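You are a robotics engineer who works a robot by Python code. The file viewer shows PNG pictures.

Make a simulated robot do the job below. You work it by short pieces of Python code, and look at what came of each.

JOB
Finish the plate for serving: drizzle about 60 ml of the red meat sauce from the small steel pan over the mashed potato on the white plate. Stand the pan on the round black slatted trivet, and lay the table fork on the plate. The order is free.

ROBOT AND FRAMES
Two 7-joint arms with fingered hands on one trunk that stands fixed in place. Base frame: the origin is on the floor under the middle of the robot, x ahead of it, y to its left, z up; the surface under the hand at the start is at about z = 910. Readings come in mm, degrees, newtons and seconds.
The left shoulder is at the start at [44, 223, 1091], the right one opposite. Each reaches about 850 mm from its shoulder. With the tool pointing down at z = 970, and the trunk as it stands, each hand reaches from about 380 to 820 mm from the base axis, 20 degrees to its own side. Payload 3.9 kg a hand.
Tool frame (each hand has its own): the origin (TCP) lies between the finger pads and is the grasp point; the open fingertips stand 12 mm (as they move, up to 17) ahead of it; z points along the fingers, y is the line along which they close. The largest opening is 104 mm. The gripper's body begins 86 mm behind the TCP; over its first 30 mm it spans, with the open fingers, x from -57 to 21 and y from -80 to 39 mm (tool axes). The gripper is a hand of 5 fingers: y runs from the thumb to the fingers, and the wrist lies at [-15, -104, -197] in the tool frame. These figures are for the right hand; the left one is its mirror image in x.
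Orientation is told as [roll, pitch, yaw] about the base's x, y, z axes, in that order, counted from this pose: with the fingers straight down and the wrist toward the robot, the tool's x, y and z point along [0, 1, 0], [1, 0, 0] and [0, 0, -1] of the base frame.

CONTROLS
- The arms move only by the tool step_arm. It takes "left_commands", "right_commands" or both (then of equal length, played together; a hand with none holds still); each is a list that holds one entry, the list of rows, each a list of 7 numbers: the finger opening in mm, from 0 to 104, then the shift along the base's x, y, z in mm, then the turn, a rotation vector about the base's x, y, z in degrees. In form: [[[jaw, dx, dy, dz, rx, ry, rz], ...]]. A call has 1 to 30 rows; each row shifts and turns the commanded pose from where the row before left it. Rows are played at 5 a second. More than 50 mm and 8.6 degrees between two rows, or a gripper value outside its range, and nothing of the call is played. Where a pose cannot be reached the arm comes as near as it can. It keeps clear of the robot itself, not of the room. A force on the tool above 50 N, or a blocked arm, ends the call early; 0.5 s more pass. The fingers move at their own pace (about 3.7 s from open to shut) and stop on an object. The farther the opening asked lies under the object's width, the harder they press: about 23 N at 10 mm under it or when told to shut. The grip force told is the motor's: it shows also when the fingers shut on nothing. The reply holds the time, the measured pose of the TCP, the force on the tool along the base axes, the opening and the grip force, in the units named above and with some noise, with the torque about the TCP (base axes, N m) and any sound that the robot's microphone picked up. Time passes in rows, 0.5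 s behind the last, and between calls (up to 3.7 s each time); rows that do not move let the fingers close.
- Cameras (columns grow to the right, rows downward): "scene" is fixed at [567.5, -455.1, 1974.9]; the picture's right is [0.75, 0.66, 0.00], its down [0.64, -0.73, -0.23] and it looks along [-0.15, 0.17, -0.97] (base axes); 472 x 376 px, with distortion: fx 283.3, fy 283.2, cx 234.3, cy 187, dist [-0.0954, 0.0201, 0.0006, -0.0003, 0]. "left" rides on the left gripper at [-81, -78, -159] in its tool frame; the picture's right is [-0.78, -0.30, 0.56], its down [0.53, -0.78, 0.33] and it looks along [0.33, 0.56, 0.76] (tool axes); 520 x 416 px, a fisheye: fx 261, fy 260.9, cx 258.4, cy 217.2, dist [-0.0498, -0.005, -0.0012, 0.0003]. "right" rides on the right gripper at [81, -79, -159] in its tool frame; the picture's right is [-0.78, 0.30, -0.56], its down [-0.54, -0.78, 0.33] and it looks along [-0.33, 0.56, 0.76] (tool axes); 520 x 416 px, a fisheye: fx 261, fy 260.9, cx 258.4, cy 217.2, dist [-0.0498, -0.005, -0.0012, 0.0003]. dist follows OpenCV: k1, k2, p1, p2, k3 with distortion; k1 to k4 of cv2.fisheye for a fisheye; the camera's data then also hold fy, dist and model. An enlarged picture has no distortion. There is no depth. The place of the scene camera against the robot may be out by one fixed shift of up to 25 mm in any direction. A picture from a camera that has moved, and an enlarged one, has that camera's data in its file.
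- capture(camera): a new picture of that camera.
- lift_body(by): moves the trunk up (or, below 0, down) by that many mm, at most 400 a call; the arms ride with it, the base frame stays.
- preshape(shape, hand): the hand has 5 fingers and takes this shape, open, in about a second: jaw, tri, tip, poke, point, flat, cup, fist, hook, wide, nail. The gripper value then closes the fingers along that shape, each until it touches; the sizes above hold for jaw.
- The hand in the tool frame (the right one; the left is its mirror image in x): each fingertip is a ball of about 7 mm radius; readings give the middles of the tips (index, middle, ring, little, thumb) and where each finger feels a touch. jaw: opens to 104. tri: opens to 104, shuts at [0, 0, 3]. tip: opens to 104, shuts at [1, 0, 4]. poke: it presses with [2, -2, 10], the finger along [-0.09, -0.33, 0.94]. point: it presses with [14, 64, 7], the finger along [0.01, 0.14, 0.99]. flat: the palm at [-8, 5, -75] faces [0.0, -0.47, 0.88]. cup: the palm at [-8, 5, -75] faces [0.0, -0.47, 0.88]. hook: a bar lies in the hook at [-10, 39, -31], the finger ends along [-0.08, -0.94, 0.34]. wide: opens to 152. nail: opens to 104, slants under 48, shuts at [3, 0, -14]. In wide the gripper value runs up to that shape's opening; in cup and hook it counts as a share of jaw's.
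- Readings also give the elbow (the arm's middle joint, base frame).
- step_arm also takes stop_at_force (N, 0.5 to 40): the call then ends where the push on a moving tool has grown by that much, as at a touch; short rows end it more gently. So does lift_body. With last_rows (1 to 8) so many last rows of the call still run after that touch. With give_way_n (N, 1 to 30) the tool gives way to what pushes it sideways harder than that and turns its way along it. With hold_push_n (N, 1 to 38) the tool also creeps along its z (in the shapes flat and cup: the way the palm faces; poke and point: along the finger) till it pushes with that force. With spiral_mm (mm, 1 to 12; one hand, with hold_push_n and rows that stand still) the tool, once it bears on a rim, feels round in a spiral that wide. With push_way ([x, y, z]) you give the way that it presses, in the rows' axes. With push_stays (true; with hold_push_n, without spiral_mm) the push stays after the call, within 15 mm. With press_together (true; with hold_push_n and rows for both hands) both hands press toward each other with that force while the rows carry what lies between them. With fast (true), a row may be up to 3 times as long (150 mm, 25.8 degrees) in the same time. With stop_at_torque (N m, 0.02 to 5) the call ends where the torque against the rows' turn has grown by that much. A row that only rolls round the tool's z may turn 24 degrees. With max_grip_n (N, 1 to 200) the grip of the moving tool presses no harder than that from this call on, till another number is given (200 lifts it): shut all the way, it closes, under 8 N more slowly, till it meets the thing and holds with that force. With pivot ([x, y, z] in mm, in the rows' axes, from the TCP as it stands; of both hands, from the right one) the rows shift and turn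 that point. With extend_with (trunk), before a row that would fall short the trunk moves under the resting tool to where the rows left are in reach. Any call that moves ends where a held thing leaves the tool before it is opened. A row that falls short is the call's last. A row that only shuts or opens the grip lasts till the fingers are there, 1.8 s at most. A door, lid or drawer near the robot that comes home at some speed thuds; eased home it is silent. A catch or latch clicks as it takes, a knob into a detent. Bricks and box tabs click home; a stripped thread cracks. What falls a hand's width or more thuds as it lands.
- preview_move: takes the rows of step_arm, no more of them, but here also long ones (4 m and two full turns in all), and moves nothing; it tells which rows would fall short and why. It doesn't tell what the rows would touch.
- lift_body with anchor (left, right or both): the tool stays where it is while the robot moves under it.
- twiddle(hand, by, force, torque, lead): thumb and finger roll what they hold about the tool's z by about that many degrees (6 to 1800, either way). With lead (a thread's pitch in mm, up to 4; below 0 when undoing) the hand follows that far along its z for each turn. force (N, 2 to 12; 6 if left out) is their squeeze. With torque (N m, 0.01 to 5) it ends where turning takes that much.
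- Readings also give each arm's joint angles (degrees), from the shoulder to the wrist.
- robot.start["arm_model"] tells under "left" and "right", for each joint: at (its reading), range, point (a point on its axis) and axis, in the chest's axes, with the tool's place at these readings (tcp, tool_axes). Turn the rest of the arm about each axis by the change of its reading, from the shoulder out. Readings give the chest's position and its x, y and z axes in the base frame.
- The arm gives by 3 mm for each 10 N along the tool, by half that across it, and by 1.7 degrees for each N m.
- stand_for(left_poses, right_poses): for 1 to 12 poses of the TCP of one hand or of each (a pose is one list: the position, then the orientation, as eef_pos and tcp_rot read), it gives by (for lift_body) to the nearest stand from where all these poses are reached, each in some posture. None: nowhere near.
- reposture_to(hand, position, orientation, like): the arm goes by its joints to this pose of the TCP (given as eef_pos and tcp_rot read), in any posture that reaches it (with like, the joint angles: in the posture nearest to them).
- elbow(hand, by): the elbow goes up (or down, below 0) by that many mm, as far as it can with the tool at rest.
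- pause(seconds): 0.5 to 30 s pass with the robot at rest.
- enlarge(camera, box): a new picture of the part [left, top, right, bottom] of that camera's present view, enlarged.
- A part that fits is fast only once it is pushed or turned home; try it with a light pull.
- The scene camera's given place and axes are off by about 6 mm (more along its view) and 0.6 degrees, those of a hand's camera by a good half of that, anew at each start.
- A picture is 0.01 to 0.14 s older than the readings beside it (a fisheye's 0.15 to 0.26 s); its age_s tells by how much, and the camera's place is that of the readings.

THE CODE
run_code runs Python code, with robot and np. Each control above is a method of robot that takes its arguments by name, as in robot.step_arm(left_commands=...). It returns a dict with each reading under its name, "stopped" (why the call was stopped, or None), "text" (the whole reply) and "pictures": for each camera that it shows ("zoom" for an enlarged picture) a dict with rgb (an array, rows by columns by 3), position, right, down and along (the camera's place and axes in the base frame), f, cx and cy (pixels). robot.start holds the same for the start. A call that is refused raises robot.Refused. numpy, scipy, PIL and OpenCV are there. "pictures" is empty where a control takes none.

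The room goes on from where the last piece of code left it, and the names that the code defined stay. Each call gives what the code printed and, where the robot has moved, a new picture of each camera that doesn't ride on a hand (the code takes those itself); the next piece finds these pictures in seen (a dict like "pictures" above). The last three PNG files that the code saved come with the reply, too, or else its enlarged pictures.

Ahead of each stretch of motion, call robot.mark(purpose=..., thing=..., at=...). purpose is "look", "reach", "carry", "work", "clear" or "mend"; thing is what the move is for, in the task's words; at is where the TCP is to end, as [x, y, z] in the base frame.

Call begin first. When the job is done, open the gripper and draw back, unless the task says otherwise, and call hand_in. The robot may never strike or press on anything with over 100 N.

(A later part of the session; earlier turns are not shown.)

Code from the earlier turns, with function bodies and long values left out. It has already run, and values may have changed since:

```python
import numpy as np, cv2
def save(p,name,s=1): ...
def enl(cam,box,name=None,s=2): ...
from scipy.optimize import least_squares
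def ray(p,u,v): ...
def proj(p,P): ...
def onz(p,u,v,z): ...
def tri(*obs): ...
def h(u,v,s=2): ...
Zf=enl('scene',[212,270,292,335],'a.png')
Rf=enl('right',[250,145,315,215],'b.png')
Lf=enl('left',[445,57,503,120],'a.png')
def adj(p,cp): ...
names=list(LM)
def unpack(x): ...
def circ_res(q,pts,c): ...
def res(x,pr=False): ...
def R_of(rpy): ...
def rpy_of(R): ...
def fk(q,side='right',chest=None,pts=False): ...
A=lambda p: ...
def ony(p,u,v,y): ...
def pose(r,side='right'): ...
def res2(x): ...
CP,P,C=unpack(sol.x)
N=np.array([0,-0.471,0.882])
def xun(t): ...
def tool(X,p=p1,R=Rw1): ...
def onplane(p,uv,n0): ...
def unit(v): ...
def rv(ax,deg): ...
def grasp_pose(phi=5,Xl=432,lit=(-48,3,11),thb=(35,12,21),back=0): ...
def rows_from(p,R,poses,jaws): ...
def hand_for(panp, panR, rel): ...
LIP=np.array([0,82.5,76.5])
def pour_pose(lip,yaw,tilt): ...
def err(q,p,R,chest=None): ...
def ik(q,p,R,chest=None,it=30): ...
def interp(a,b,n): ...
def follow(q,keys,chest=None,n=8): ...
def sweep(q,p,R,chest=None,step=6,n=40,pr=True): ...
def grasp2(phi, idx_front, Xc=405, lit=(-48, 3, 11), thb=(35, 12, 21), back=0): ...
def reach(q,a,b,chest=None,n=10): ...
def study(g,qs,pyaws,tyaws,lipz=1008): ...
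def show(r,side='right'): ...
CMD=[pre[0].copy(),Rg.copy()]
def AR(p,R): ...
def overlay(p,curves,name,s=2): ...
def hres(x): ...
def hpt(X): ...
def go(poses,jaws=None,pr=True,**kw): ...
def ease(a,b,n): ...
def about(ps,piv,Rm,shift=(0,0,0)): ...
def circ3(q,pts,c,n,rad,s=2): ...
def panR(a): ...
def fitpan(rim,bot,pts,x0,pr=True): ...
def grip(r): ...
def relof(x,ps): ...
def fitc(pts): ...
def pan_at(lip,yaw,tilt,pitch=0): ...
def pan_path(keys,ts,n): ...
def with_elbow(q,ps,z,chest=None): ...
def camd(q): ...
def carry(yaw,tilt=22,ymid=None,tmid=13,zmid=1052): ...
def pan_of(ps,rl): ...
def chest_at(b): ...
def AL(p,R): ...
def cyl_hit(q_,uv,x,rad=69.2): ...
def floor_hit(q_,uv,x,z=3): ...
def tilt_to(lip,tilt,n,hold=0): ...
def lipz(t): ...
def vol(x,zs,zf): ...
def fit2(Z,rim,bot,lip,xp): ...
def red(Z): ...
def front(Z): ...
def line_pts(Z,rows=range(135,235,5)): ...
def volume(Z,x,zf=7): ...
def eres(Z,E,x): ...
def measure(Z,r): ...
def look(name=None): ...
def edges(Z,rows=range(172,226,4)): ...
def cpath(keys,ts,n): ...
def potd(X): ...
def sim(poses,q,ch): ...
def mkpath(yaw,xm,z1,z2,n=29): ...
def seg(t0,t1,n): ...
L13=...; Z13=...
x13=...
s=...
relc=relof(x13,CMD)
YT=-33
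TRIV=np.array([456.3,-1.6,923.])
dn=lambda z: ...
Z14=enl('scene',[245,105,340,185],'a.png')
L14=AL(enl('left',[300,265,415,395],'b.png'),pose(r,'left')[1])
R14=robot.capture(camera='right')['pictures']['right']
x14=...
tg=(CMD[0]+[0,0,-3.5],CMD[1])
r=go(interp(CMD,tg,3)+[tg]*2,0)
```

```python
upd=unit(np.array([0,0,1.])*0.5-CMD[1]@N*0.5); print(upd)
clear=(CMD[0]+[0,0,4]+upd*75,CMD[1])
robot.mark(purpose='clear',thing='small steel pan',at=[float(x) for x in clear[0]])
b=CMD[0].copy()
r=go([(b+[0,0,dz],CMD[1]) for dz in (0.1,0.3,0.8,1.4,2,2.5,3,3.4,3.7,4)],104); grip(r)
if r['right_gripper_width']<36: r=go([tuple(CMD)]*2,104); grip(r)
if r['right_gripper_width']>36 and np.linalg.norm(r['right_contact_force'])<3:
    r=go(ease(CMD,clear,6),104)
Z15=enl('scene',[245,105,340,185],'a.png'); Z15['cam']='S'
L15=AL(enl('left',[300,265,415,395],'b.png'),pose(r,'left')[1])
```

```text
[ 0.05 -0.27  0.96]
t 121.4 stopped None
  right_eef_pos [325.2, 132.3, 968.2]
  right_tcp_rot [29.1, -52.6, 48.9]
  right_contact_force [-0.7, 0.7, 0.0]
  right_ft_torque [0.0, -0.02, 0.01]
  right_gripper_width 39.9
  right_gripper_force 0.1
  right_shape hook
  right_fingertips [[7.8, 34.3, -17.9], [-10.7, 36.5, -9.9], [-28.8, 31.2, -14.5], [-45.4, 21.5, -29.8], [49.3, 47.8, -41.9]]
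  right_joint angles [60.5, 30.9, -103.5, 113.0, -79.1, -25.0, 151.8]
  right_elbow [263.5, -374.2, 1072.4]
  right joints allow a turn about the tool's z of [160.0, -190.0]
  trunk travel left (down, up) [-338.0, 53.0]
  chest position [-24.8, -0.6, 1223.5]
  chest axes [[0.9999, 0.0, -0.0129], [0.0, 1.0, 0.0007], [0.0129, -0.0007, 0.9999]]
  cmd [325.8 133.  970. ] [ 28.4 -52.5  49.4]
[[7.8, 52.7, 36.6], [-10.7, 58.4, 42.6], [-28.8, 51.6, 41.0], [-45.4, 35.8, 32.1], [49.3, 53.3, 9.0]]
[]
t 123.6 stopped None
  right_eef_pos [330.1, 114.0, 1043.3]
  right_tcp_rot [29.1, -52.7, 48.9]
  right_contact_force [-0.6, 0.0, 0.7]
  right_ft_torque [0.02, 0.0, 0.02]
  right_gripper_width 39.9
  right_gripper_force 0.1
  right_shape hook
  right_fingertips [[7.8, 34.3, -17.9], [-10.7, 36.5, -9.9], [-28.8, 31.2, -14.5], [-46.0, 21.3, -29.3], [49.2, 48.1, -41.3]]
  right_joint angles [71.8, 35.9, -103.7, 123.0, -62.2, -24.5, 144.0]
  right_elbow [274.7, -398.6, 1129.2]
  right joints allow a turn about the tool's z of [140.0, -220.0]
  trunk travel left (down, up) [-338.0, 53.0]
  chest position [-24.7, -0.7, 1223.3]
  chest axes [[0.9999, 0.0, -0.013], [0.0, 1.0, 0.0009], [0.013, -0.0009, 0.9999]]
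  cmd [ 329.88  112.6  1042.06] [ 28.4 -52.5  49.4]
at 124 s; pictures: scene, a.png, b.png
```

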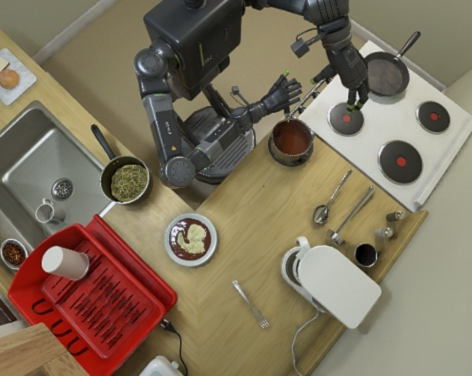

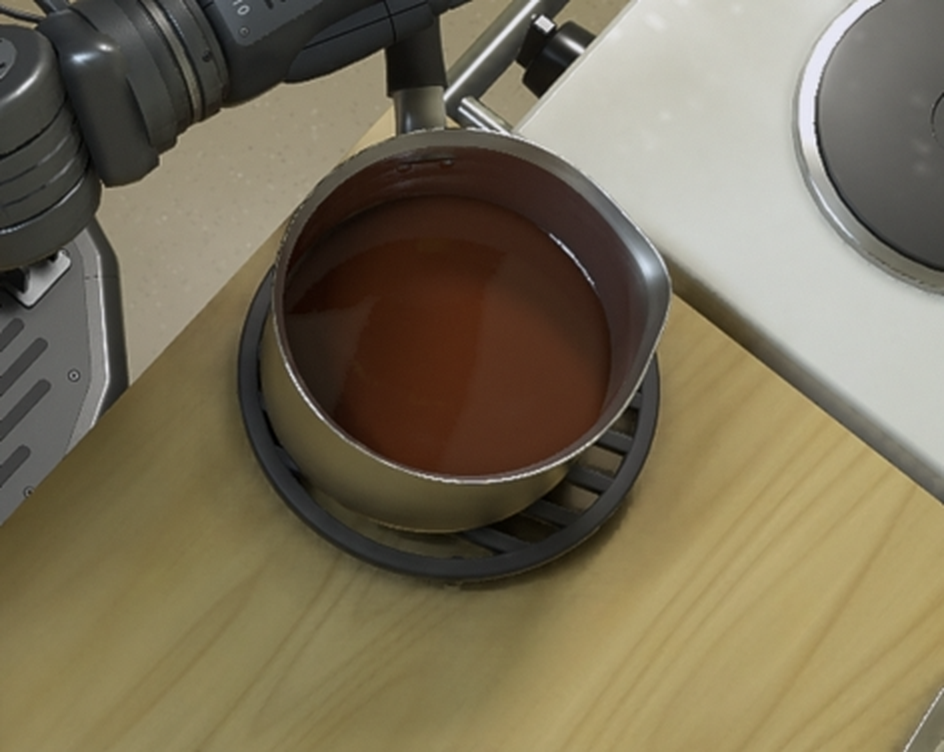

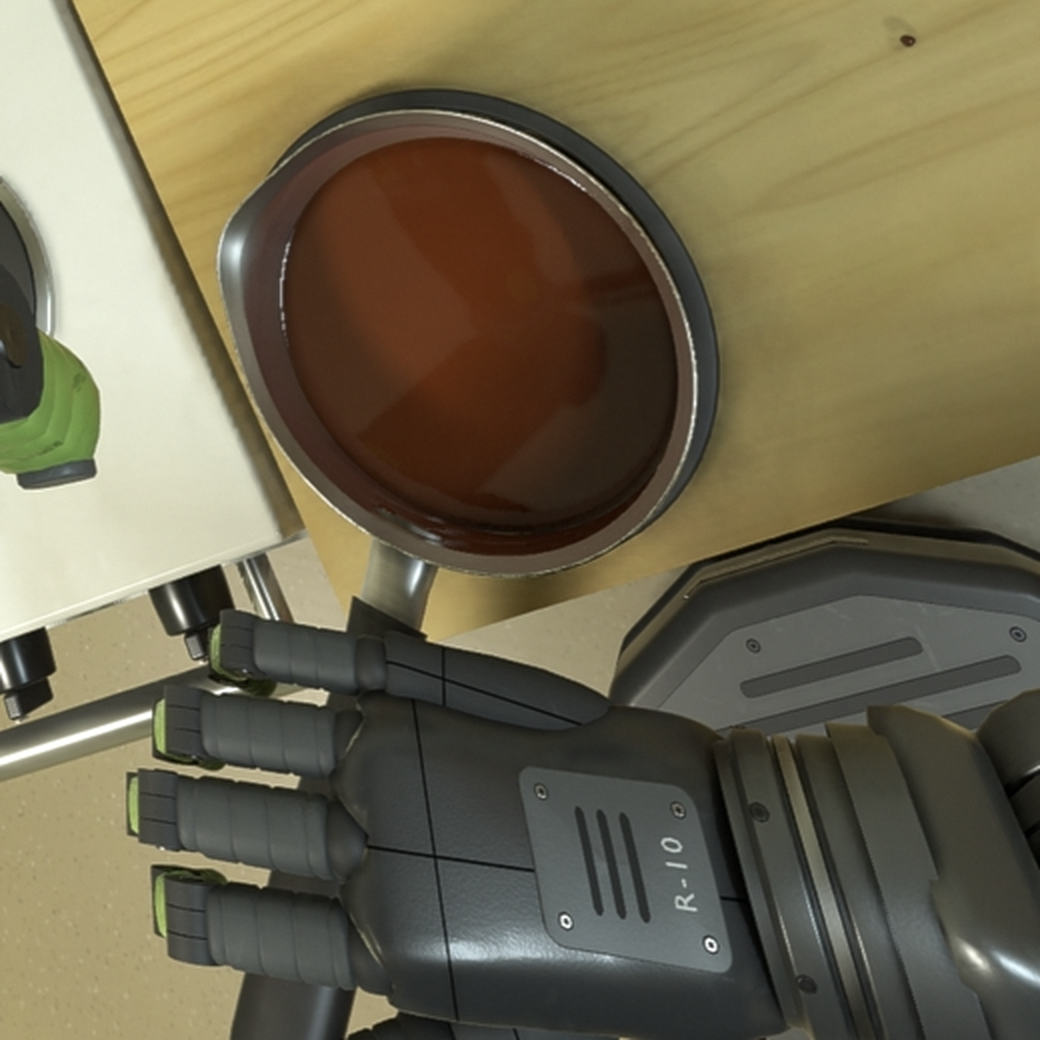

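```python
x15=fitpan([(A(Z15),[(273,300),(283,236),(318,182),(375,143),(445,129),(515,135),(286,360),(325,420),(390,464),(465,483),(535,474),(600,437),(637,390)]),
  (L15,[(420,109),(350,122),(295,155),(500,123),(580,167),(642,232),(684,312),(697,392),(680,470),(632,533),(565,570),(495,576),(420,558),(345,514),(285,450)])],
  [(A(Z15),[(260,365),(272,425),(310,480),(370,519),(435,533),(505,519),(555,485)])],[(A(Z15),(669,268),LIP,0.4),(L15,(220,240),LIP,0.4)],x14)
Zc=enl('scene',[222,225,392,345],'a.png'); Zc['cam']='S'
fe=P[names.index('fend')].copy(); ft=(P[0]+P[1])/2
fd=ft-fe;fd[2]=0;fd=unit(fd); fyaw=np.degrees(np.arctan2(fd[1],fd[0])); fn=np.array([-fd[1],fd[0],0]); print(fe,fyaw)
def onfork(p,uv,off=0):
    o,d=ray(p,*h(*uv)); t=(off-(o-fe)@fn)/(d@fn); X=o+t*d; return round((X-fe)@fd,1),round(X[2],1)
for a,b in [((331,262),(371,236)),((372,314),(400,290)),((405,356),(428,337)),((440,396),(455,378)),((468,436),(484,422))]:
    A_,B_=onz(A(Zf),*h(*a),921)-fe,onz(A(Zf),*h(*b),921)-fe; print('s',round((A_+B_)@fd/2),'edges',round(A_@fn,1),round(B_@fn,1))
print([onfork(A(Lf),uv) for uv in [(690,876),(661,853),(635,830),(605,808),(580,793),(563,786)]])
print([onfork(A(Rf),uv) for uv in [(428,638),(475,566),(525,503),(570,446),(617,384)]])
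q_=[0,90,0,2,0,0,0]; J=fk(q_,pts=True)[2]; print('max',max(np.linalg.norm(fk([0,90,0,e,0,0,0],pts=True)[2][5]-J[1]) for e in range(2,30,2)))
def forkR(tilt,dyaw=0): return rv([0,0,1],dyaw)@rv(-fn,tilt)@R_of([0,0,fyaw-90])
FG=fe+fd*78; FG[2]=921
for t in (15,20,25,30,35): print(t,robot.stand_for(right_poses=[[*FG,*rpy_of(forkR(t))]])['by'],FG+forkR(t)@[-15,-104,-197])
```

```text
pan [449.27 -10.84 930.37 -40.54   0.12   0.3 ] rms 0.44 lowest 930.0 lip [ 503.28   52.05 1006.43]
[ 630.15 -536.09  910.63] -12.688032619219937
s 47 edges -8.7 6.2
s 66 edges -7.3 4.1
s 82 edges -6.2 3.0
s 97 edges -4.3 2.7
s 112 edges -4.1 2.4
[(np.float64(28.6), np.float64(916.4)), (np.float64(48.5), np.float64(918.7)), (np.float64(67.8), np.float64(921.9)), (np.float64(89.6), np.float64(923.8)), (np.float64(107.7), np.float64(924.0)), (np.float64(119.6), np.float64(922.7))]
[(np.float64(45.0), np.float64(921.9)), (np.float64(65.5), np.float64(919.4)), (np.float64(80.7), np.float64(921.5)), (np.float64(94.9), np.float64(923.4)), (np.float64(111.7), np.float64(924.5))]
max 631.303879325572
15 None [ 665.21 -437.38 1107.41]
20 None [ 649.61 -433.87 1100.99]
25 -300.0 [ 634.6  -430.49 1093.2 ]
30 -300.0 [ 620.32 -427.28 1084.11]
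35 -300.0 [ 606.87 -424.25 1073.77]
at 124 s; pictures: scene, a.png
```

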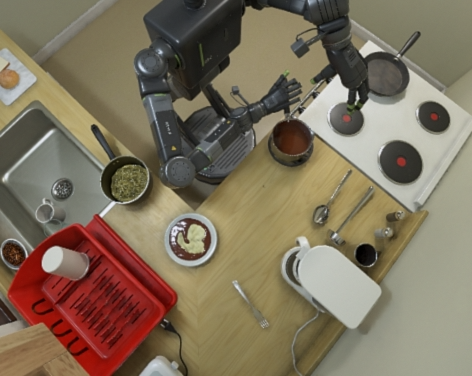

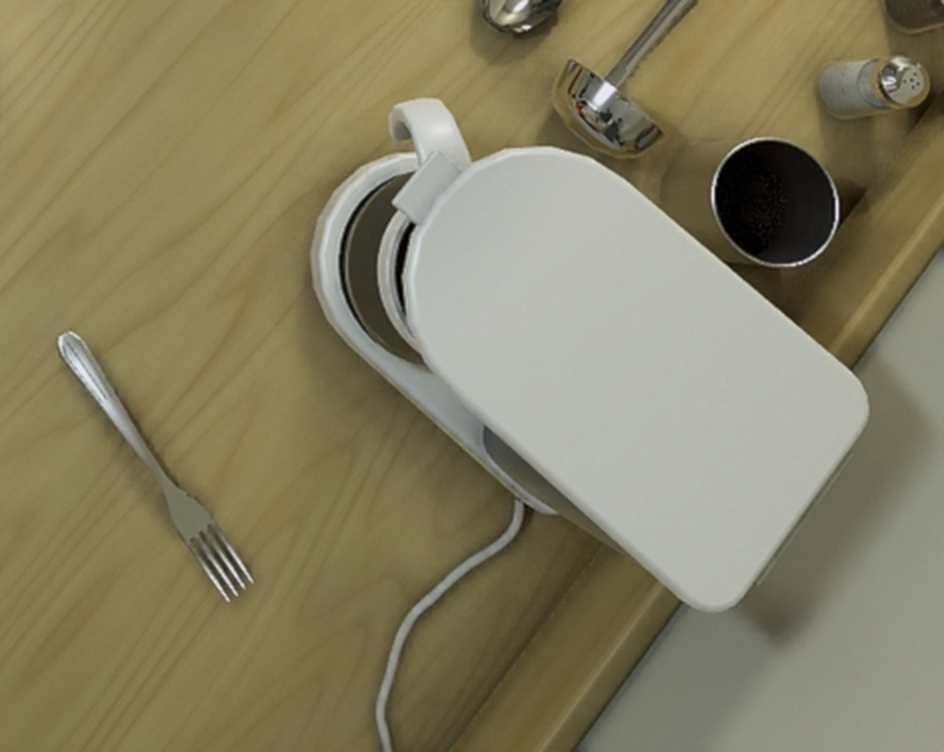

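```python
lid=[onz(A(Zc),*h(*uv),1188) for uv in [(425,355),(403,280),(425,215),(480,160),(545,147),(610,168)]]; CM=fitc(lid); print(CM,onz(A(Zc),*h(690,605),1188))
def chest_z(z):
    d=1094.3-z; x=6+0.34*d+0.00085*d*d; pit=6.8+0.07*d+0.000185*d*d
    return np.array([x,-2,z]),rv([0,1,0],pit)
print(chest_z(1223.5))
qn=np.array(r['right_joint angles']); CH2=(np.array(r['chest position']),np.array(r['chest axes']).T)
def cmd_(X): # clearance from the coffee maker
    dx=min(X[0]-CM[0][0],0); return np.hypot(max(np.hypot(dx,X[1]-CM[0][1])-CM[1],0),max(X[2]-1195,0))
def rep(q,ch,tag=''):
    a,b,J=fk(q,chest=ch,pts=True); print(tag,q.round(0),'tcp',a.round(0),'elb',J[3].round(0),'wr',J[5].round(0),'cam',camd(q),'pot',round(potd(J[3])),'cm',round(cmd_(J[5])),round(cmd_(a+b@[81,-79,-159])))
D=190; RF=forkR(28)
preF=(FG-fd*90+[0,0,60+D],RF)
PLC=(np.array([400,-583,945.]),RF)
qq=qn.copy()
for i,ps in enumerate(interp(CMD,preF,24)):
    qq,e=ik(qq,*ps,CH2)
    if i%4==3: rep(qq,CH2,round(e))
def rest(qq):
    for d in np.linspace(0,D,7)[1:]:
        ch=chest_z(1223.5-d); qq,e=ik(qq,preF[0]-[0,0,d],RF,ch)
    rep(qq,ch,'low %d'%e)
    a=(preF[0]-[0,0,D],RF)
    for tag,b in (('grasp',(FG,RF)),('lift',(FG+[-20,0,50],RF)),('over',(PLC[0]+[0,0,30],PLC[1])),('place',PLC)):
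        qq=reach(qq,a,b,ch); a=b; rep(qq,ch,tag+' %d'%np.linalg.norm(err(qq,*b,ch)))
rest(qq)
```

```text
(array([ 781.24, -342.14]), np.float64(70.38905459576733)) [ 920.4  -411.74 1188.  ]
(array([ -23.74,   -2.  , 1223.5 ]), array([[ 1.  ,  0.  ,  0.01],
       [ 0.  ,  1.  ,  0.  ],
       [-0.01,  0.  ,  1.  ]]))
0 [  73.   53. -105.  134.  -47.  -40.  140.] tcp [ 378.    5. 1064.] elb [ 215. -471. 1154.] wr [ 253. -180. 1079.] cam 106 pot 159 cm 483 546
0 [  77.   65. -103.  140.  -28.  -53.  141.] tcp [ 426. -103. 1085.] elb [ 163. -511. 1183.] wr [ 242. -226. 1115.] cam 106 pot 182 cm 481 496
0 [ 85.  72. -98. 139.  -2. -64. 139.] tcp [ 474. -210. 1107.] elb [ 133. -527. 1210.] wr [ 264. -257. 1166.] cam 106 pot 209 cm 454 418
0 [ 94.  72. -93. 127.  24. -76. 135.] tcp [ 522. -318. 1128.] elb [ 135. -526. 1229.] wr [ 323. -288. 1225.] cam 106 pot 229 cm 392 321
0 [ 99.  64. -90. 103.  41. -87. 129.] tcp [ 570. -426. 1150.] elb [ 172. -508. 1248.] wr [ 417. -334. 1285.] cam 106 pot 248 cm 307 227
0 [103.  48. -90.  59.  48. -93. 118.] tcp [ 618. -533. 1171.] elb [ 245. -449. 1274.] wr [ 538. -408. 1338.] cam 106 pot 284 cm 231 193
low 0 [ 113.   57.  -86.   76.   47. -101.  121.] tcp [ 618. -533.  981.] elb [ 257. -488. 1068.] wr [ 538. -408. 1148.] cam 106 pot 99 cm 181 117
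grasp 0 [107.  42. -87.  45.  45. -84. 115.] tcp [ 706. -553.  921.] elb [ 325. -425. 1052.] wr [ 626. -428. 1088.] cam 106 pot 167 cm 107 76
lift 0 [112.  45. -87.  51.  46. -90. 113.] tcp [ 686. -553.  971.] elb [ 310. -439. 1072.] wr [ 606. -428. 1138.] cam 106 pot 157 cm 125 85
over 0 [ 118.   96.  -82.  117.   52. -108.  118.] tcp [ 400. -583.  975.] elb [  55. -551. 1027.] wr [ 320. -458. 1142.] cam 106 pot 26 cm 405 331
place 0 [ 115.   98.  -85.  119.   51. -104.  122.] tcp [ 400. -583.  945.] elb [  45. -550. 1024.] wr [ 320. -458. 1112.] cam 106 pot 23 cm 405 331
at 124 s; pictures: none, as the robot has not moved
```

```python
D=170; RF=forkR(28)
preF=(FG-fd*60+[0,0,60+D],RF)
for ez in (1330,1360):
    qe=with_elbow([120,35,-120,55,80,-90,110],preF,ez,CH2); rep(qe,CH2,'pre'); rest(qe)
for t in np.linspace(0,1,11):
    q_=qn+(qe-qn)*t; a,b,J=fk(q_,chest=CH2,pts=True); tp=a+np.array(r['right_fingertips'])@b.T
    print(round(t,1),a.round(0),'low tip',tp[np.argmin(tp[:,2])].round(0),'wr',J[5].round(0),'cam',(a+b@[81,-79,-159]).round(0),'cm',round(min(cmd_(x) for x in list(tp)+[a+b@[0,74,-30],a+b@[81,-79,-159]])))
```

```text
pre [ 117.   37. -133.   47.   79.  -74.  122.] tcp [ 648. -540. 1151.] elb [ 265. -405. 1330.] wr [ 567. -415. 1318.] cam 106 pot 350 cm 198 167
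low 0 [ 134.   45. -134.   65.   74.  -79.  129.] tcp [ 648. -540.  981.] elb [ 267. -446. 1171.] wr [ 567. -415. 1148.] cam 106 pot 197 cm 155 99
grasp 0 [ 118.   36. -131.   41.   78.  -69.  122.] tcp [ 706. -553.  921.] elb [ 326. -401. 1120.] wr [ 626. -428. 1088.] cam 106 pot 209 cm 107 76
lift 0 [ 126.   39. -132.   49.   77.  -74.  122.] tcp [ 686. -553.  971.] elb [ 303. -417. 1151.] wr [ 606. -428. 1138.] cam 106 pot 209 cm 125 85
over 0 [ 168.   98. -134.  117.   46. -110.  116.] tcp [ 400. -583.  975.] elb [  61. -549. 1014.] wr [ 320. -458. 1142.] cam 106 pot 13 cm 405 331
place 0 [ 166.  101. -136.  119.   43. -108.  118.] tcp [ 400. -583.  945.] elb [  53. -547.  999.] wr [ 320. -458. 1112.] cam 106 pot 0 cm 405 331
pre [ 122.   29. -157.   47.  100.  -65.  122.] tcp [ 648. -540. 1151.] elb [ 270. -376. 1360.] wr [ 567. -415. 1318.] cam 106 pot 387 cm 198 167
low 0 [ 139.   41. -147.   65.   82.  -73.  130.] tcp [ 648. -540.  981.] elb [ 268. -430. 1194.] wr [ 567. -415. 1148.] cam 106 pot 222 cm 155 99
grasp 0 [ 121.   33. -143.   41.   87.  -66.  123.] tcp [ 706. -553.  921.] elb [ 328. -391. 1133.] wr [ 626. -428. 1088.] cam 106 pot 223 cm 107 76
lift 0 [ 129.   36. -144.   49.   86.  -70.  122.] tcp [ 686. -553.  971.] elb [ 305. -405. 1167.] wr [ 606. -428. 1138.] cam 106 pot 226 cm 125 85
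over 0 [ 169.   98. -134.  117.   46. -110.  116.] tcp [ 400. -583.  975.] elb [  61. -549. 1013.] wr [ 320. -458. 1142.] cam 106 pot 13 cm 405 331
place 0 [ 167.  101. -136.  119.   43. -108.  117.] tcp [ 400. -583.  945.] elb [  54. -547.  998.] wr [ 320. -458. 1112.] cam 106 pot 0 cm 405 331
0.0 [ 329.  115. 1042.] low tip [ 377.   87. 1061.] wr [ 284. -103. 1060.] cam [ 209.  -32. 1088.] cm 520
0.1 [407.  87. 997.] low tip [ 451.   51. 1012.] wr [ 322. -113. 1046.] cam [ 269.  -26. 1076.] cm 443
0.2 [485.  37. 958.] low tip [521.  -7. 972.] wr [ 362. -131. 1038.] cam [ 337.  -31. 1064.] cm 354
0.3 [557. -33. 932.] low tip [589. -62. 946.] wr [ 402. -155. 1038.] cam [ 408.  -50. 1056.] cm 256
0.4 [ 616. -119.  923.] low tip [ 640. -155.  937.] wr [ 442. -185. 1047.] cam [ 479.  -85. 1057.] cm 159
0.5 [ 659. -214.  932.] low tip [ 671. -254.  947.] wr [ 480. -219. 1067.] cam [ 545. -135. 1070.] cm 49
0.6 [ 682. -307.  958.] low tip [ 682. -349.  973.] wr [ 514. -257. 1097.] cam [ 601. -197. 1098.] cm 0
0.7 [ 688. -391.  996.] low tip [ 675. -432. 1011.] wr [ 541. -298. 1138.] cam [ 643. -266. 1140.] cm 4
0.8 [ 680. -459. 1043.] low tip [ 656. -496. 1055.] wr [ 561. -339. 1190.] cam [ 667. -337. 1195.] cm 44
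0.9 [ 664. -509. 1095.] low tip [ 632. -539. 1101.] wr [ 570. -378. 1250.] cam [ 673. -403. 1259.] cm 84
1.0 [ 648. -540. 1151.] low tip [ 609. -563. 1150.] wr [ 567. -415. 1318.] cam [ 662. -462. 1329.] cm 167
at 124 s; pictures: none, as the robot has not moved
```

```python
poses=ease(CMD,preF,24); poses=[(p_+[0,0,25*np.sin(np.pi*min(1,(i+1)/16))],R_) for i,(p_,R_) in enumerate(poses)]
rows=rows_from(*CMD,poses,[104]*24); print(np.linalg.norm(np.array(rows)[:,1:4],axis=1).max(),np.linalg.norm(np.array(rows)[:,4:],axis=1).max())
pv=robot.preview_move(right_commands=[rows])['text'].split('right fingertips')[0]; print(pv); a=sim(poses,qn.copy(),CH2); print(a)
if 'every row' in pv and a[4]>110:
    robot.mark(purpose='reach',thing='table fork',at=[float(x) for x in FG])
    r=go(poses,104,pr=False); print(r['stopped'])
    if r['stopped'] is None: r=robot.preshape(shape='tip',hand='right')
    show(r)
    R16=robot.capture(camera='right')['pictures']['right']; save(R16,'a.png',2)
```

```text
37.84237453597056 8.071681724549093
every row is in reach

(array([102.,  42., -94.,  47.,  50., -86., 116.]), 'err', 0, 'pot', 171, 'cam', 106, 'elbow', array([ 268., -424., 1273.]), 'wrist', array([ 567., -415., 1318.]))
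None
t 130.3 stopped None
  right_eef_pos [647.2, -538.6, 1150.6]
  right_tcp_rot [28.3, 0.0, -102.7]
  right_contact_force [0.1, 0.1, 0.6]
  right_ft_torque [0.0, -0.01, 0.01]
  right_gripper_width 93.9
  right_gripper_force 0.1
  right_shape tip
  right_fingertips [[0.6, 56.4, 3.3], [-8.3, -1.6, -43.3], [-25.0, -6.5, -51.3], [-36.6, -7.9, -58.6], [5.3, -55.3, 3.0]]
  right_joint angles [101.8, 42.1, -92.5, 49.0, 48.8, -87.6, 116.5]
  right_elbow [264.2, -426.3, 1271.0]
  trunk travel left (down, up) [-338.0, 53.0]
  chest position [-24.3, -2.2, 1222.5]
  chest axes [[0.9999, 0.0, -0.0141], [0.0, 1.0, 0.0019], [0.0141, -0.0019, 0.9999]]
at 130 s; pictures: scene, a.png
```

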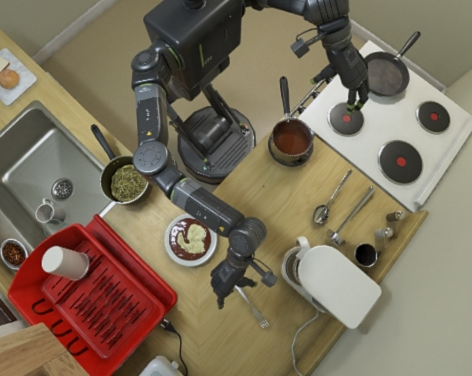

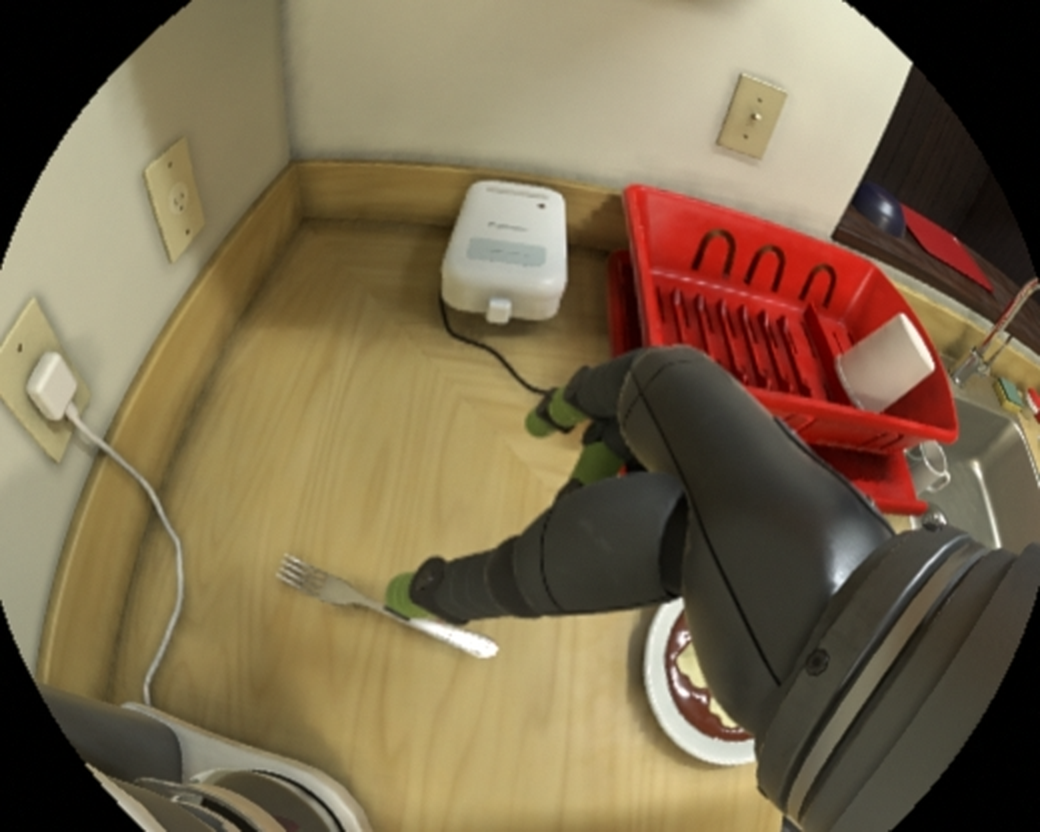

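```python
Rf1=AR(enl('right',[130,255,255,350],'b.png'),pose(r)[1])
r=robot.lift_body(by=-170); show(r); print(r['left_eef_pos'],r['left_elbow'])
CMD[:]=list(pose(r))
Rf2=AR(enl('right',[165,170,300,290],'a.png'),pose(r)[1])
CH3=(np.array(r['chest position']),np.array(r['chest axes']).T)
print(robot.preview_move(right_commands=[rows_from(*CMD,interp(CMD,(FG+[0,0,-3],RF),6),[30]*6)])['text'])
```

```text
t 133.2 stopped None
  right_eef_pos [644.8, -540.4, 983.9]
  right_tcp_rot [28.6, -0.2, -102.7]
  right_contact_force [0.5, 0.0, -0.3]
  right_ft_torque [0.0, 0.0, 0.05]
  right_gripper_width 98.1
  right_gripper_force 0.0
  right_shape tip
  right_fingertips [[0.1, 57.8, 2.2], [-9.0, -3.7, -47.0], [-24.9, -7.4, -56.0], [-35.8, -8.1, -62.0], [0.3, -59.5, 2.1]]
  right_joint angles [85.6, 43.5, -37.8, 67.3, 12.8, -106.0, 101.9]
  right_elbow [305.4, -444.6, 998.4]
  trunk travel left (down, up) [-168.0, 223.0]
  chest position [23.3, -2.2, 1049.0]
  chest axes [[0.9841, 0.0003, -0.1776], [0.0001, 1.0, 0.0019], [0.1776, -0.0019, 0.9841]]
[499.4, -24.2, 1191.1] [348.1, 221.9, 1201.2]
every row is in reach
right fingertips at the last pose, as now bent (base frame): [[696.0, -610.0, 914.0], [680.0, -542.0, 953.0], [663.0, -535.0, 953.0], [651.0, -531.0, 954.0], [722.0, -495.0, 914.0]]
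at 134 s; pictures: scene, b.png, a.png
```

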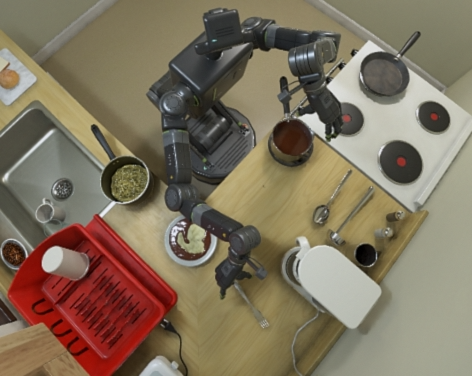

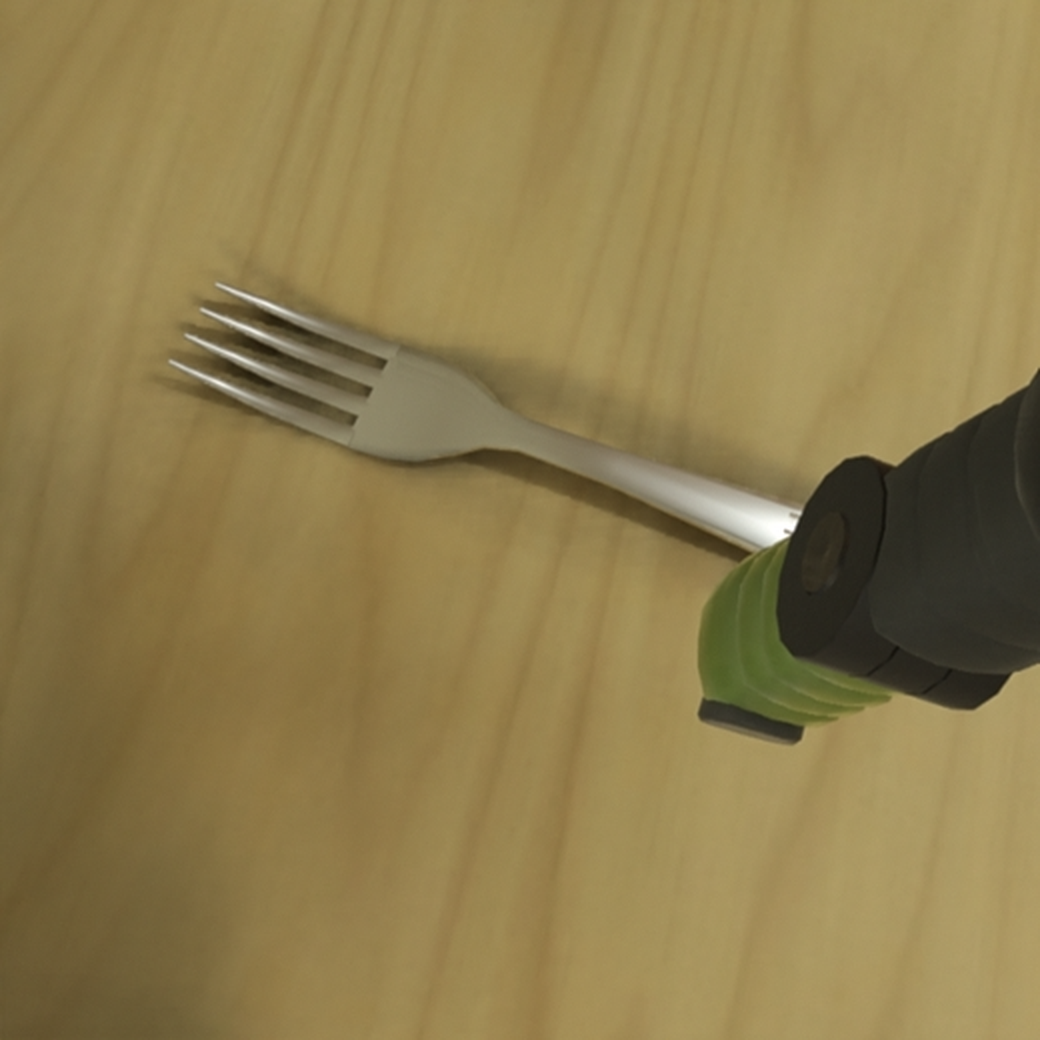

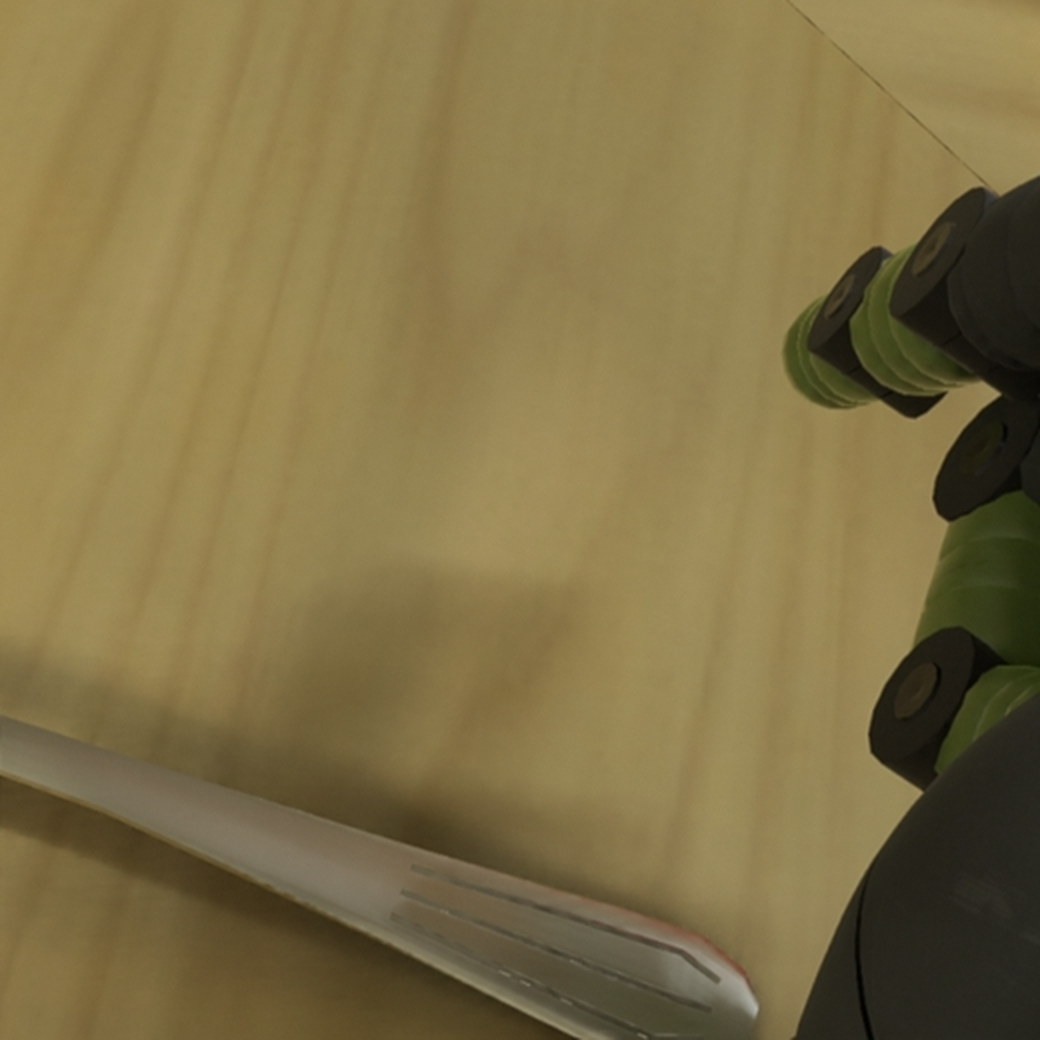

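```python
Rf3=AR(enl('right',[90,210,275,300],'a.png'),pose(r)[1])
for nm,ob in {'groove':[(Rf2,402,892),(A(Zf),357,257),(A(Rf),428,638)],'tineL':[(Rf1,169,361),(A(Zf),661,638),(A(Rf),749,96)],'tineR':[(Rf1,216,284),(A(Zf),611,678),(A(Rf),825,179)]}.items():
    print(nm,tri(*[(p,*h(u,v)) for p,u,v in ob]),P[names.index(nm)])
for uv in [(20,752),(130,790),(250,835),(402,892),(712,1010)]:
    print(onfork(Rf2,uv,-1.3))
qq=np.array(r['right_joint angles'])
for ps in interp(CMD,(FG+fd*5,RF),5): qq,e=ik(qq,*ps,CH3); rep(qq,CH3,round(e))
```

```text
groove (array([ 678.69, -546.84,  915.9 ]), [3.4, 1.7, 1.8]) [ 678.7  -548.32  917.45]
tineL (array([ 823.42, -568.13,  919.06]), [3.5, 1.8, 1.8]) [ 821.83 -569.4   919.79]
tineR (array([ 819.26, -586.91,  919.09]), [3.7, 2.0, 1.8]) [ 817.48 -588.11  920.29]
(np.float64(108.4), np.float64(904.4))
(np.float64(91.7), np.float64(904.2))
(np.float64(73.7), np.float64(902.5))
(np.float64(50.9), np.float64(900.4))
(np.float64(4.3), np.float64(895.2))
0 [  86.   42.  -38.   63.   12. -102.  102.] tcp [ 658. -543.  971.] elb [ 309. -433.  995.] wr [ 577. -417. 1137.] cam 106 pot 142 cm 148 94
0 [ 86.  40. -39.  58.  11. -99. 102.] tcp [ 671. -546.  959.] elb [ 316. -425.  996.] wr [ 590. -420. 1125.] cam 106 pot 151 cm 136 88
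0 [ 87.  38. -40.  53.  11. -96. 102.] tcp [ 685. -549.  946.] elb [ 324. -416.  997.] wr [ 604. -423. 1113.] cam 106 pot 162 cm 125 83
0 [ 88.  36. -40.  47.  10. -92. 102.] tcp [ 698. -552.  934.] elb [ 332. -405. 1001.] wr [ 617. -426. 1100.] cam 106 pot 175 cm 114 78
0 [ 90.  33. -41.  39.   9. -87. 102.] tcp [ 711. -554.  921.] elb [ 341. -391. 1007.] wr [ 631. -429. 1088.] cam 106 pot 190 cm 103 75
at 134 s; pictures: a.png
```

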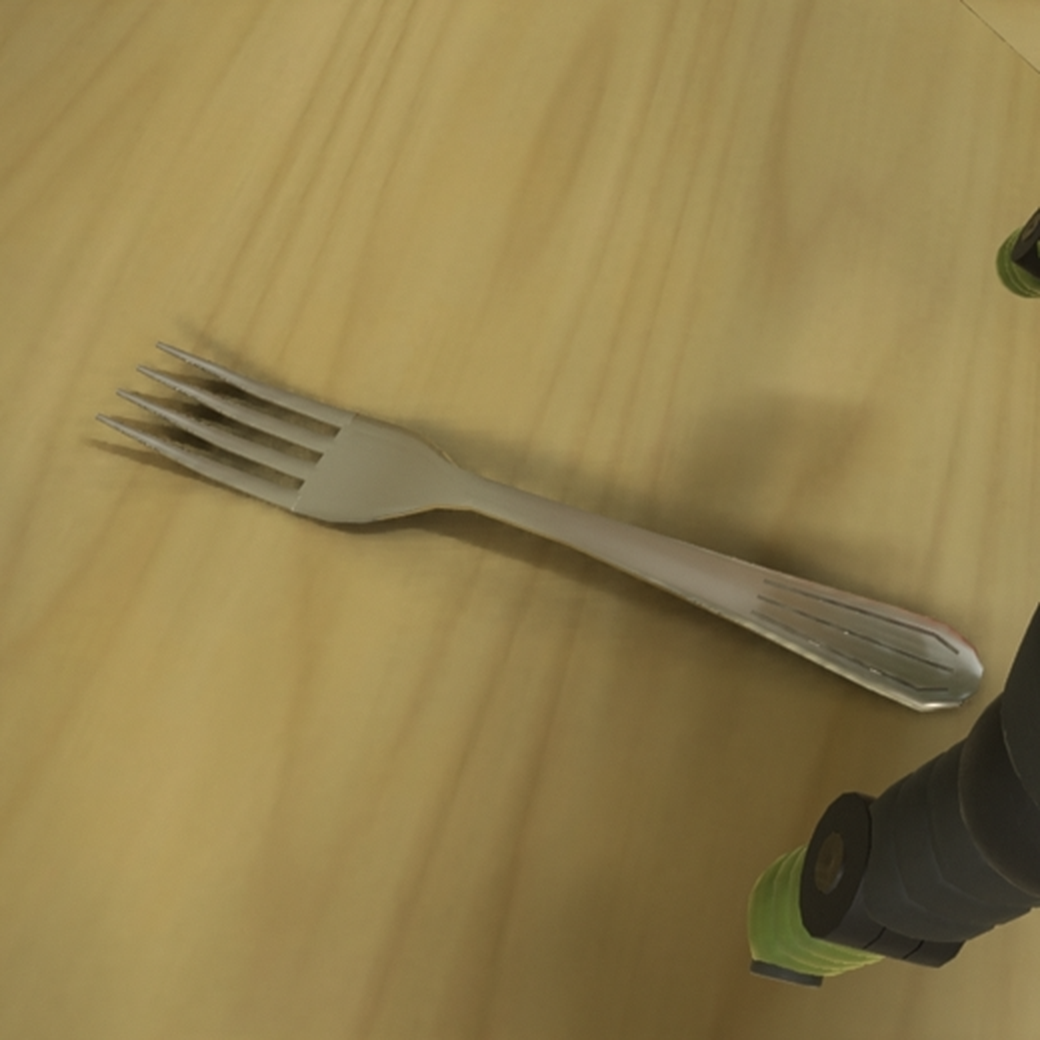

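```python
for ob in ([(Rf1,169,361),(Rf3,97,416)],[(Rf1,216,284),(Rf3,157,344)],[(Rf1,348,445),(Rf3,293,511)],[(Rf1,784,530),(Rf3,758,597)]):
    X,e=tri(*[(p,*h(u,v)) for p,u,v in ob]); print(X,e,(X-fe)@fd,(X-fe)@fn)
FG=fe+fd*86+fn*3; FG[2]=925
robot.mark(purpose='reach',thing='table fork',at=[float(x) for x in FG])
r=go(ease(CMD,(FG+[0,0,15],RF),12),30,max_grip_n=6)
p17,R17=pose(r)
Rf4=AR(enl('right',[140,190,325,320]),R17); W=p17+np.array(r['right_fingertips'])@R17.T
overlay(Rf4,[W[[0,4]]],'a.png')
Zf4=enl('scene',[212,270,292,335]); Zf4['cam']='S'; overlay(A(Zf4),[W[[0,4]]],'b.png')
```

```text
[ 826.12 -567.5   914.21] [1.5, 1.5] 198.08568619541384 12.401443494979404
[ 821.33 -585.98  915.34] [1.6, 1.6] 197.4674224668486 -6.6759399116092135
[ 784.65 -555.96  901.7 ] [1.5, 1.5] 155.09186502981524 14.547227797541536
[ 679.42 -542.93  919.3 ] [1.6, 1.6] 49.56806068379919 4.150772448903541
t 136.8 stopped None
  right_eef_pos [717.2, -551.1, 937.3]
  right_tcp_rot [28.0, 0.1, -102.8]
  right_contact_force [-0.5, -0.1, -0.8]
  right_ft_torque [0.02, -0.01, 0.02]
  right_gripper_width 28.0
  right_gripper_force 0.1
  right_shape tip
  right_fingertips [[1.1, 22.3, 3.7], [-7.7, -3.7, -47.3], [-25.4, -7.0, -55.4], [-37.2, -7.8, -61.7], [-0.4, -23.3, 3.4]]
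  right_joint angles [92.6, 31.4, -40.8, 36.5, 7.5, -87.4, 100.9]
  right_elbow [344.0, -379.3, 1022.0]
  right joints allow a turn about the tool's z of [10.0, -140.0]
  trunk travel left (down, up) [-168.0, 223.0]
  chest position [24.4, -1.2, 1050.2]
  chest axes [[0.9838, 0.0003, -0.179], [0.0, 1.0, 0.0016], [0.179, -0.0016, 0.9838]]
  cmd [ 714.71 -552.05  940.  ] [  28.      0.   -102.69]
at 137 s; pictures: scene, a.png, b.png
```

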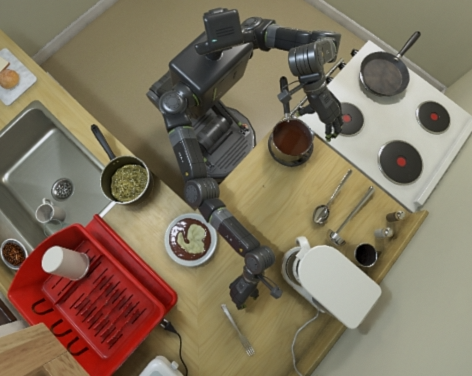

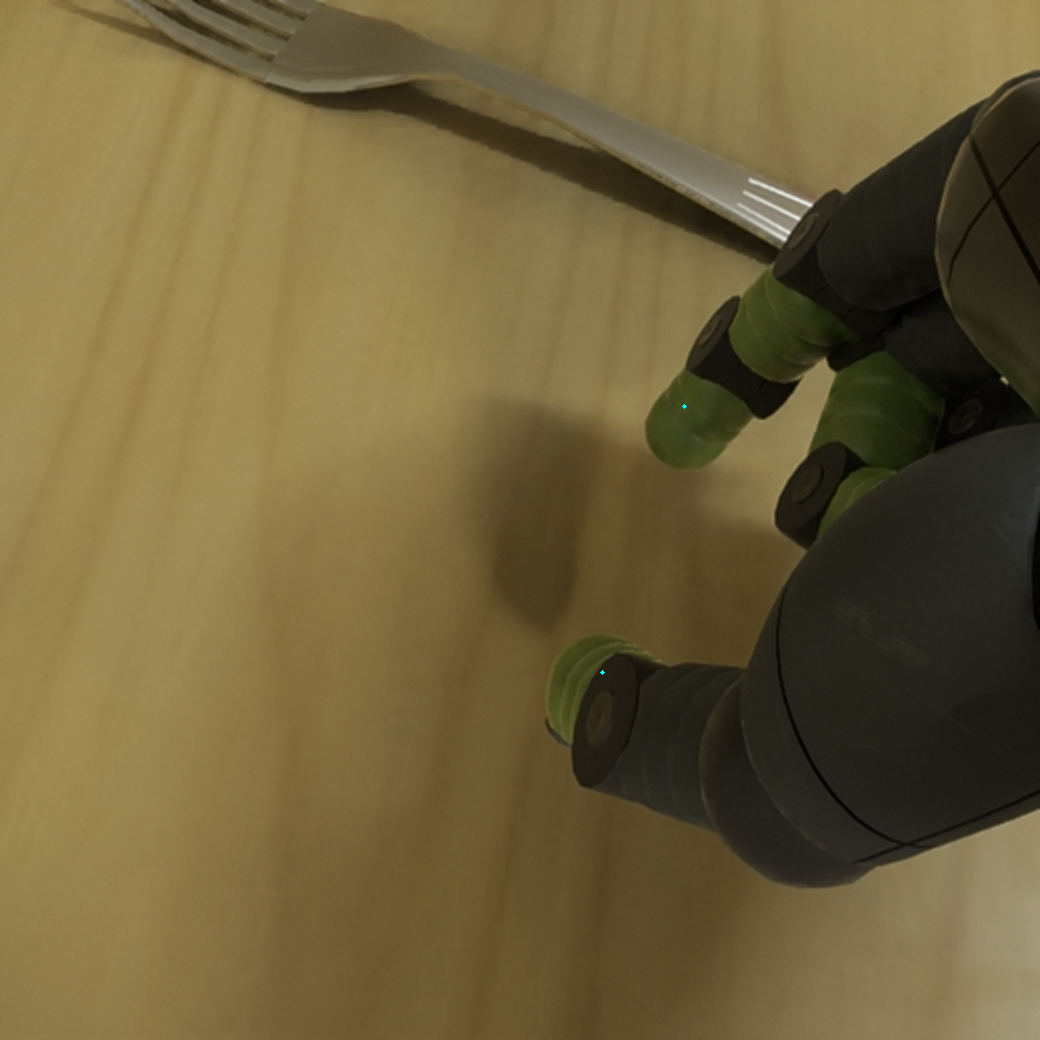

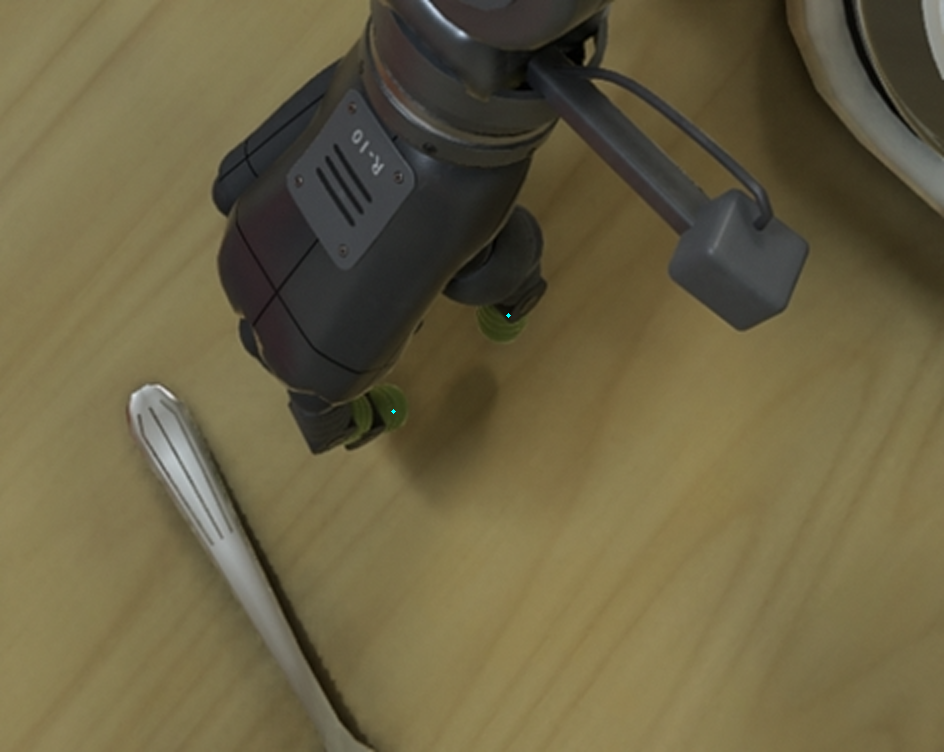

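```python
print(r['text']); print(r['pictures'].keys())
Zf5=enl('scene',[198,292,278,365],'b.png'); Zf5['cam']='S'
Rf5=AR(enl('right',[110,140,320,290],'a.png'),R17)
enl('scene',[140,170,330,330],'c.png')
print(np.array(rows_from(np.array([644.8,-540.4,983.9]),R_of([28.6,-0.2,-102.7]),ease((np.array([644.8,-540.4,983.9]),R_of([28.6,-0.2,-102.7])),(FG+[0,0,15],RF),12),[30]*12)))
```

```text
time_s: 136.8
left_eef_pos: [501.1, -23.7, 1189.4]
left_tcp_rot: [0.2, 0.1, 0.0]
left_contact_force: [0.4, -0.2, 0.6]
left_ft_torque: [0.04, 0.0, -0.02]
left_gripper_width: 103.6
left_gripper_force: 0.0
left_shape: jaw
left_fingertips: [[-6.4, 57.9, 2.9], [10.6, 59.2, 4.1], [27.3, 60.1, 0.2], [42.5, 57.3, -19.8], [-0.1, -58.4, 1.7]]
left_joint angles: [126.7, 3.3, -58.1, 72.4, 68.7, -115.8, 61.1]
left_elbow: [348.1, 221.9, 1201.2]
right_eef_pos: [717.2, -551.1, 937.3]
right_tcp_rot: [28.0, 0.1, -102.8]
right_contact_force: [-0.5, -0.1, -0.8]
right_ft_torque: [0.02, -0.01, 0.02]
right_gripper_width: 28.0
right_gripper_force: 0.1
right_shape: tip
right_fingertips: [[1.1, 22.3, 3.7], [-7.7, -3.7, -47.3], [-25.4, -7.0, -55.4], [-37.2, -7.8, -61.7], [-0.4, -23.3, 3.4]]
right_joint angles: [92.6, 31.4, -40.8, 36.5, 7.5, -87.4, 100.9]
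right_elbow: [344.0, -379.3, 1022.0]
right joints allow a turn about the tool's z of: [10.0, -140.0]
trunk travel left (down, up): [-168.0, 223.0]
chest position: [24.4, -1.2, 1050.2]
chest axes: [[0.9838, 0.0003, -0.179], [0.0, 1.0, 0.0016], [0.179, -0.0016, 0.9838]]
dict_keys([])
[[30.    3.6  -0.6  -2.26  0.02  0.03  0.  ]
 [30.    4.81 -0.8  -3.02  0.02  0.04  0.  ]
 [30.    5.79 -0.96 -3.63  0.03  0.04  0.  ]
 [30.    6.51 -1.09 -4.09  0.03  0.05  0.  ]
 [30.    7.   -1.17 -4.4   0.03  0.05  0.  ]
 [30.    7.24 -1.21 -4.55  0.03  0.06  0.  ]
 [30.    7.24 -1.21 -4.55  0.03  0.06  0.  ]
 [30.    7.   -1.17 -4.4   0.03  0.05  0.  ]
 [30.    6.51 -1.09 -4.09  0.03  0.05  0.  ]
 [30.    5.79 -0.96 -3.63  0.03  0.04  0.  ]
 [30.    4.81 -0.8  -3.02  0.02  0.04  0.  ]
 [30.    3.6  -0.6  -2.26  0.02  0.03  0.  ]]
at 137 s; pictures: b.png, a.png, c.png
```

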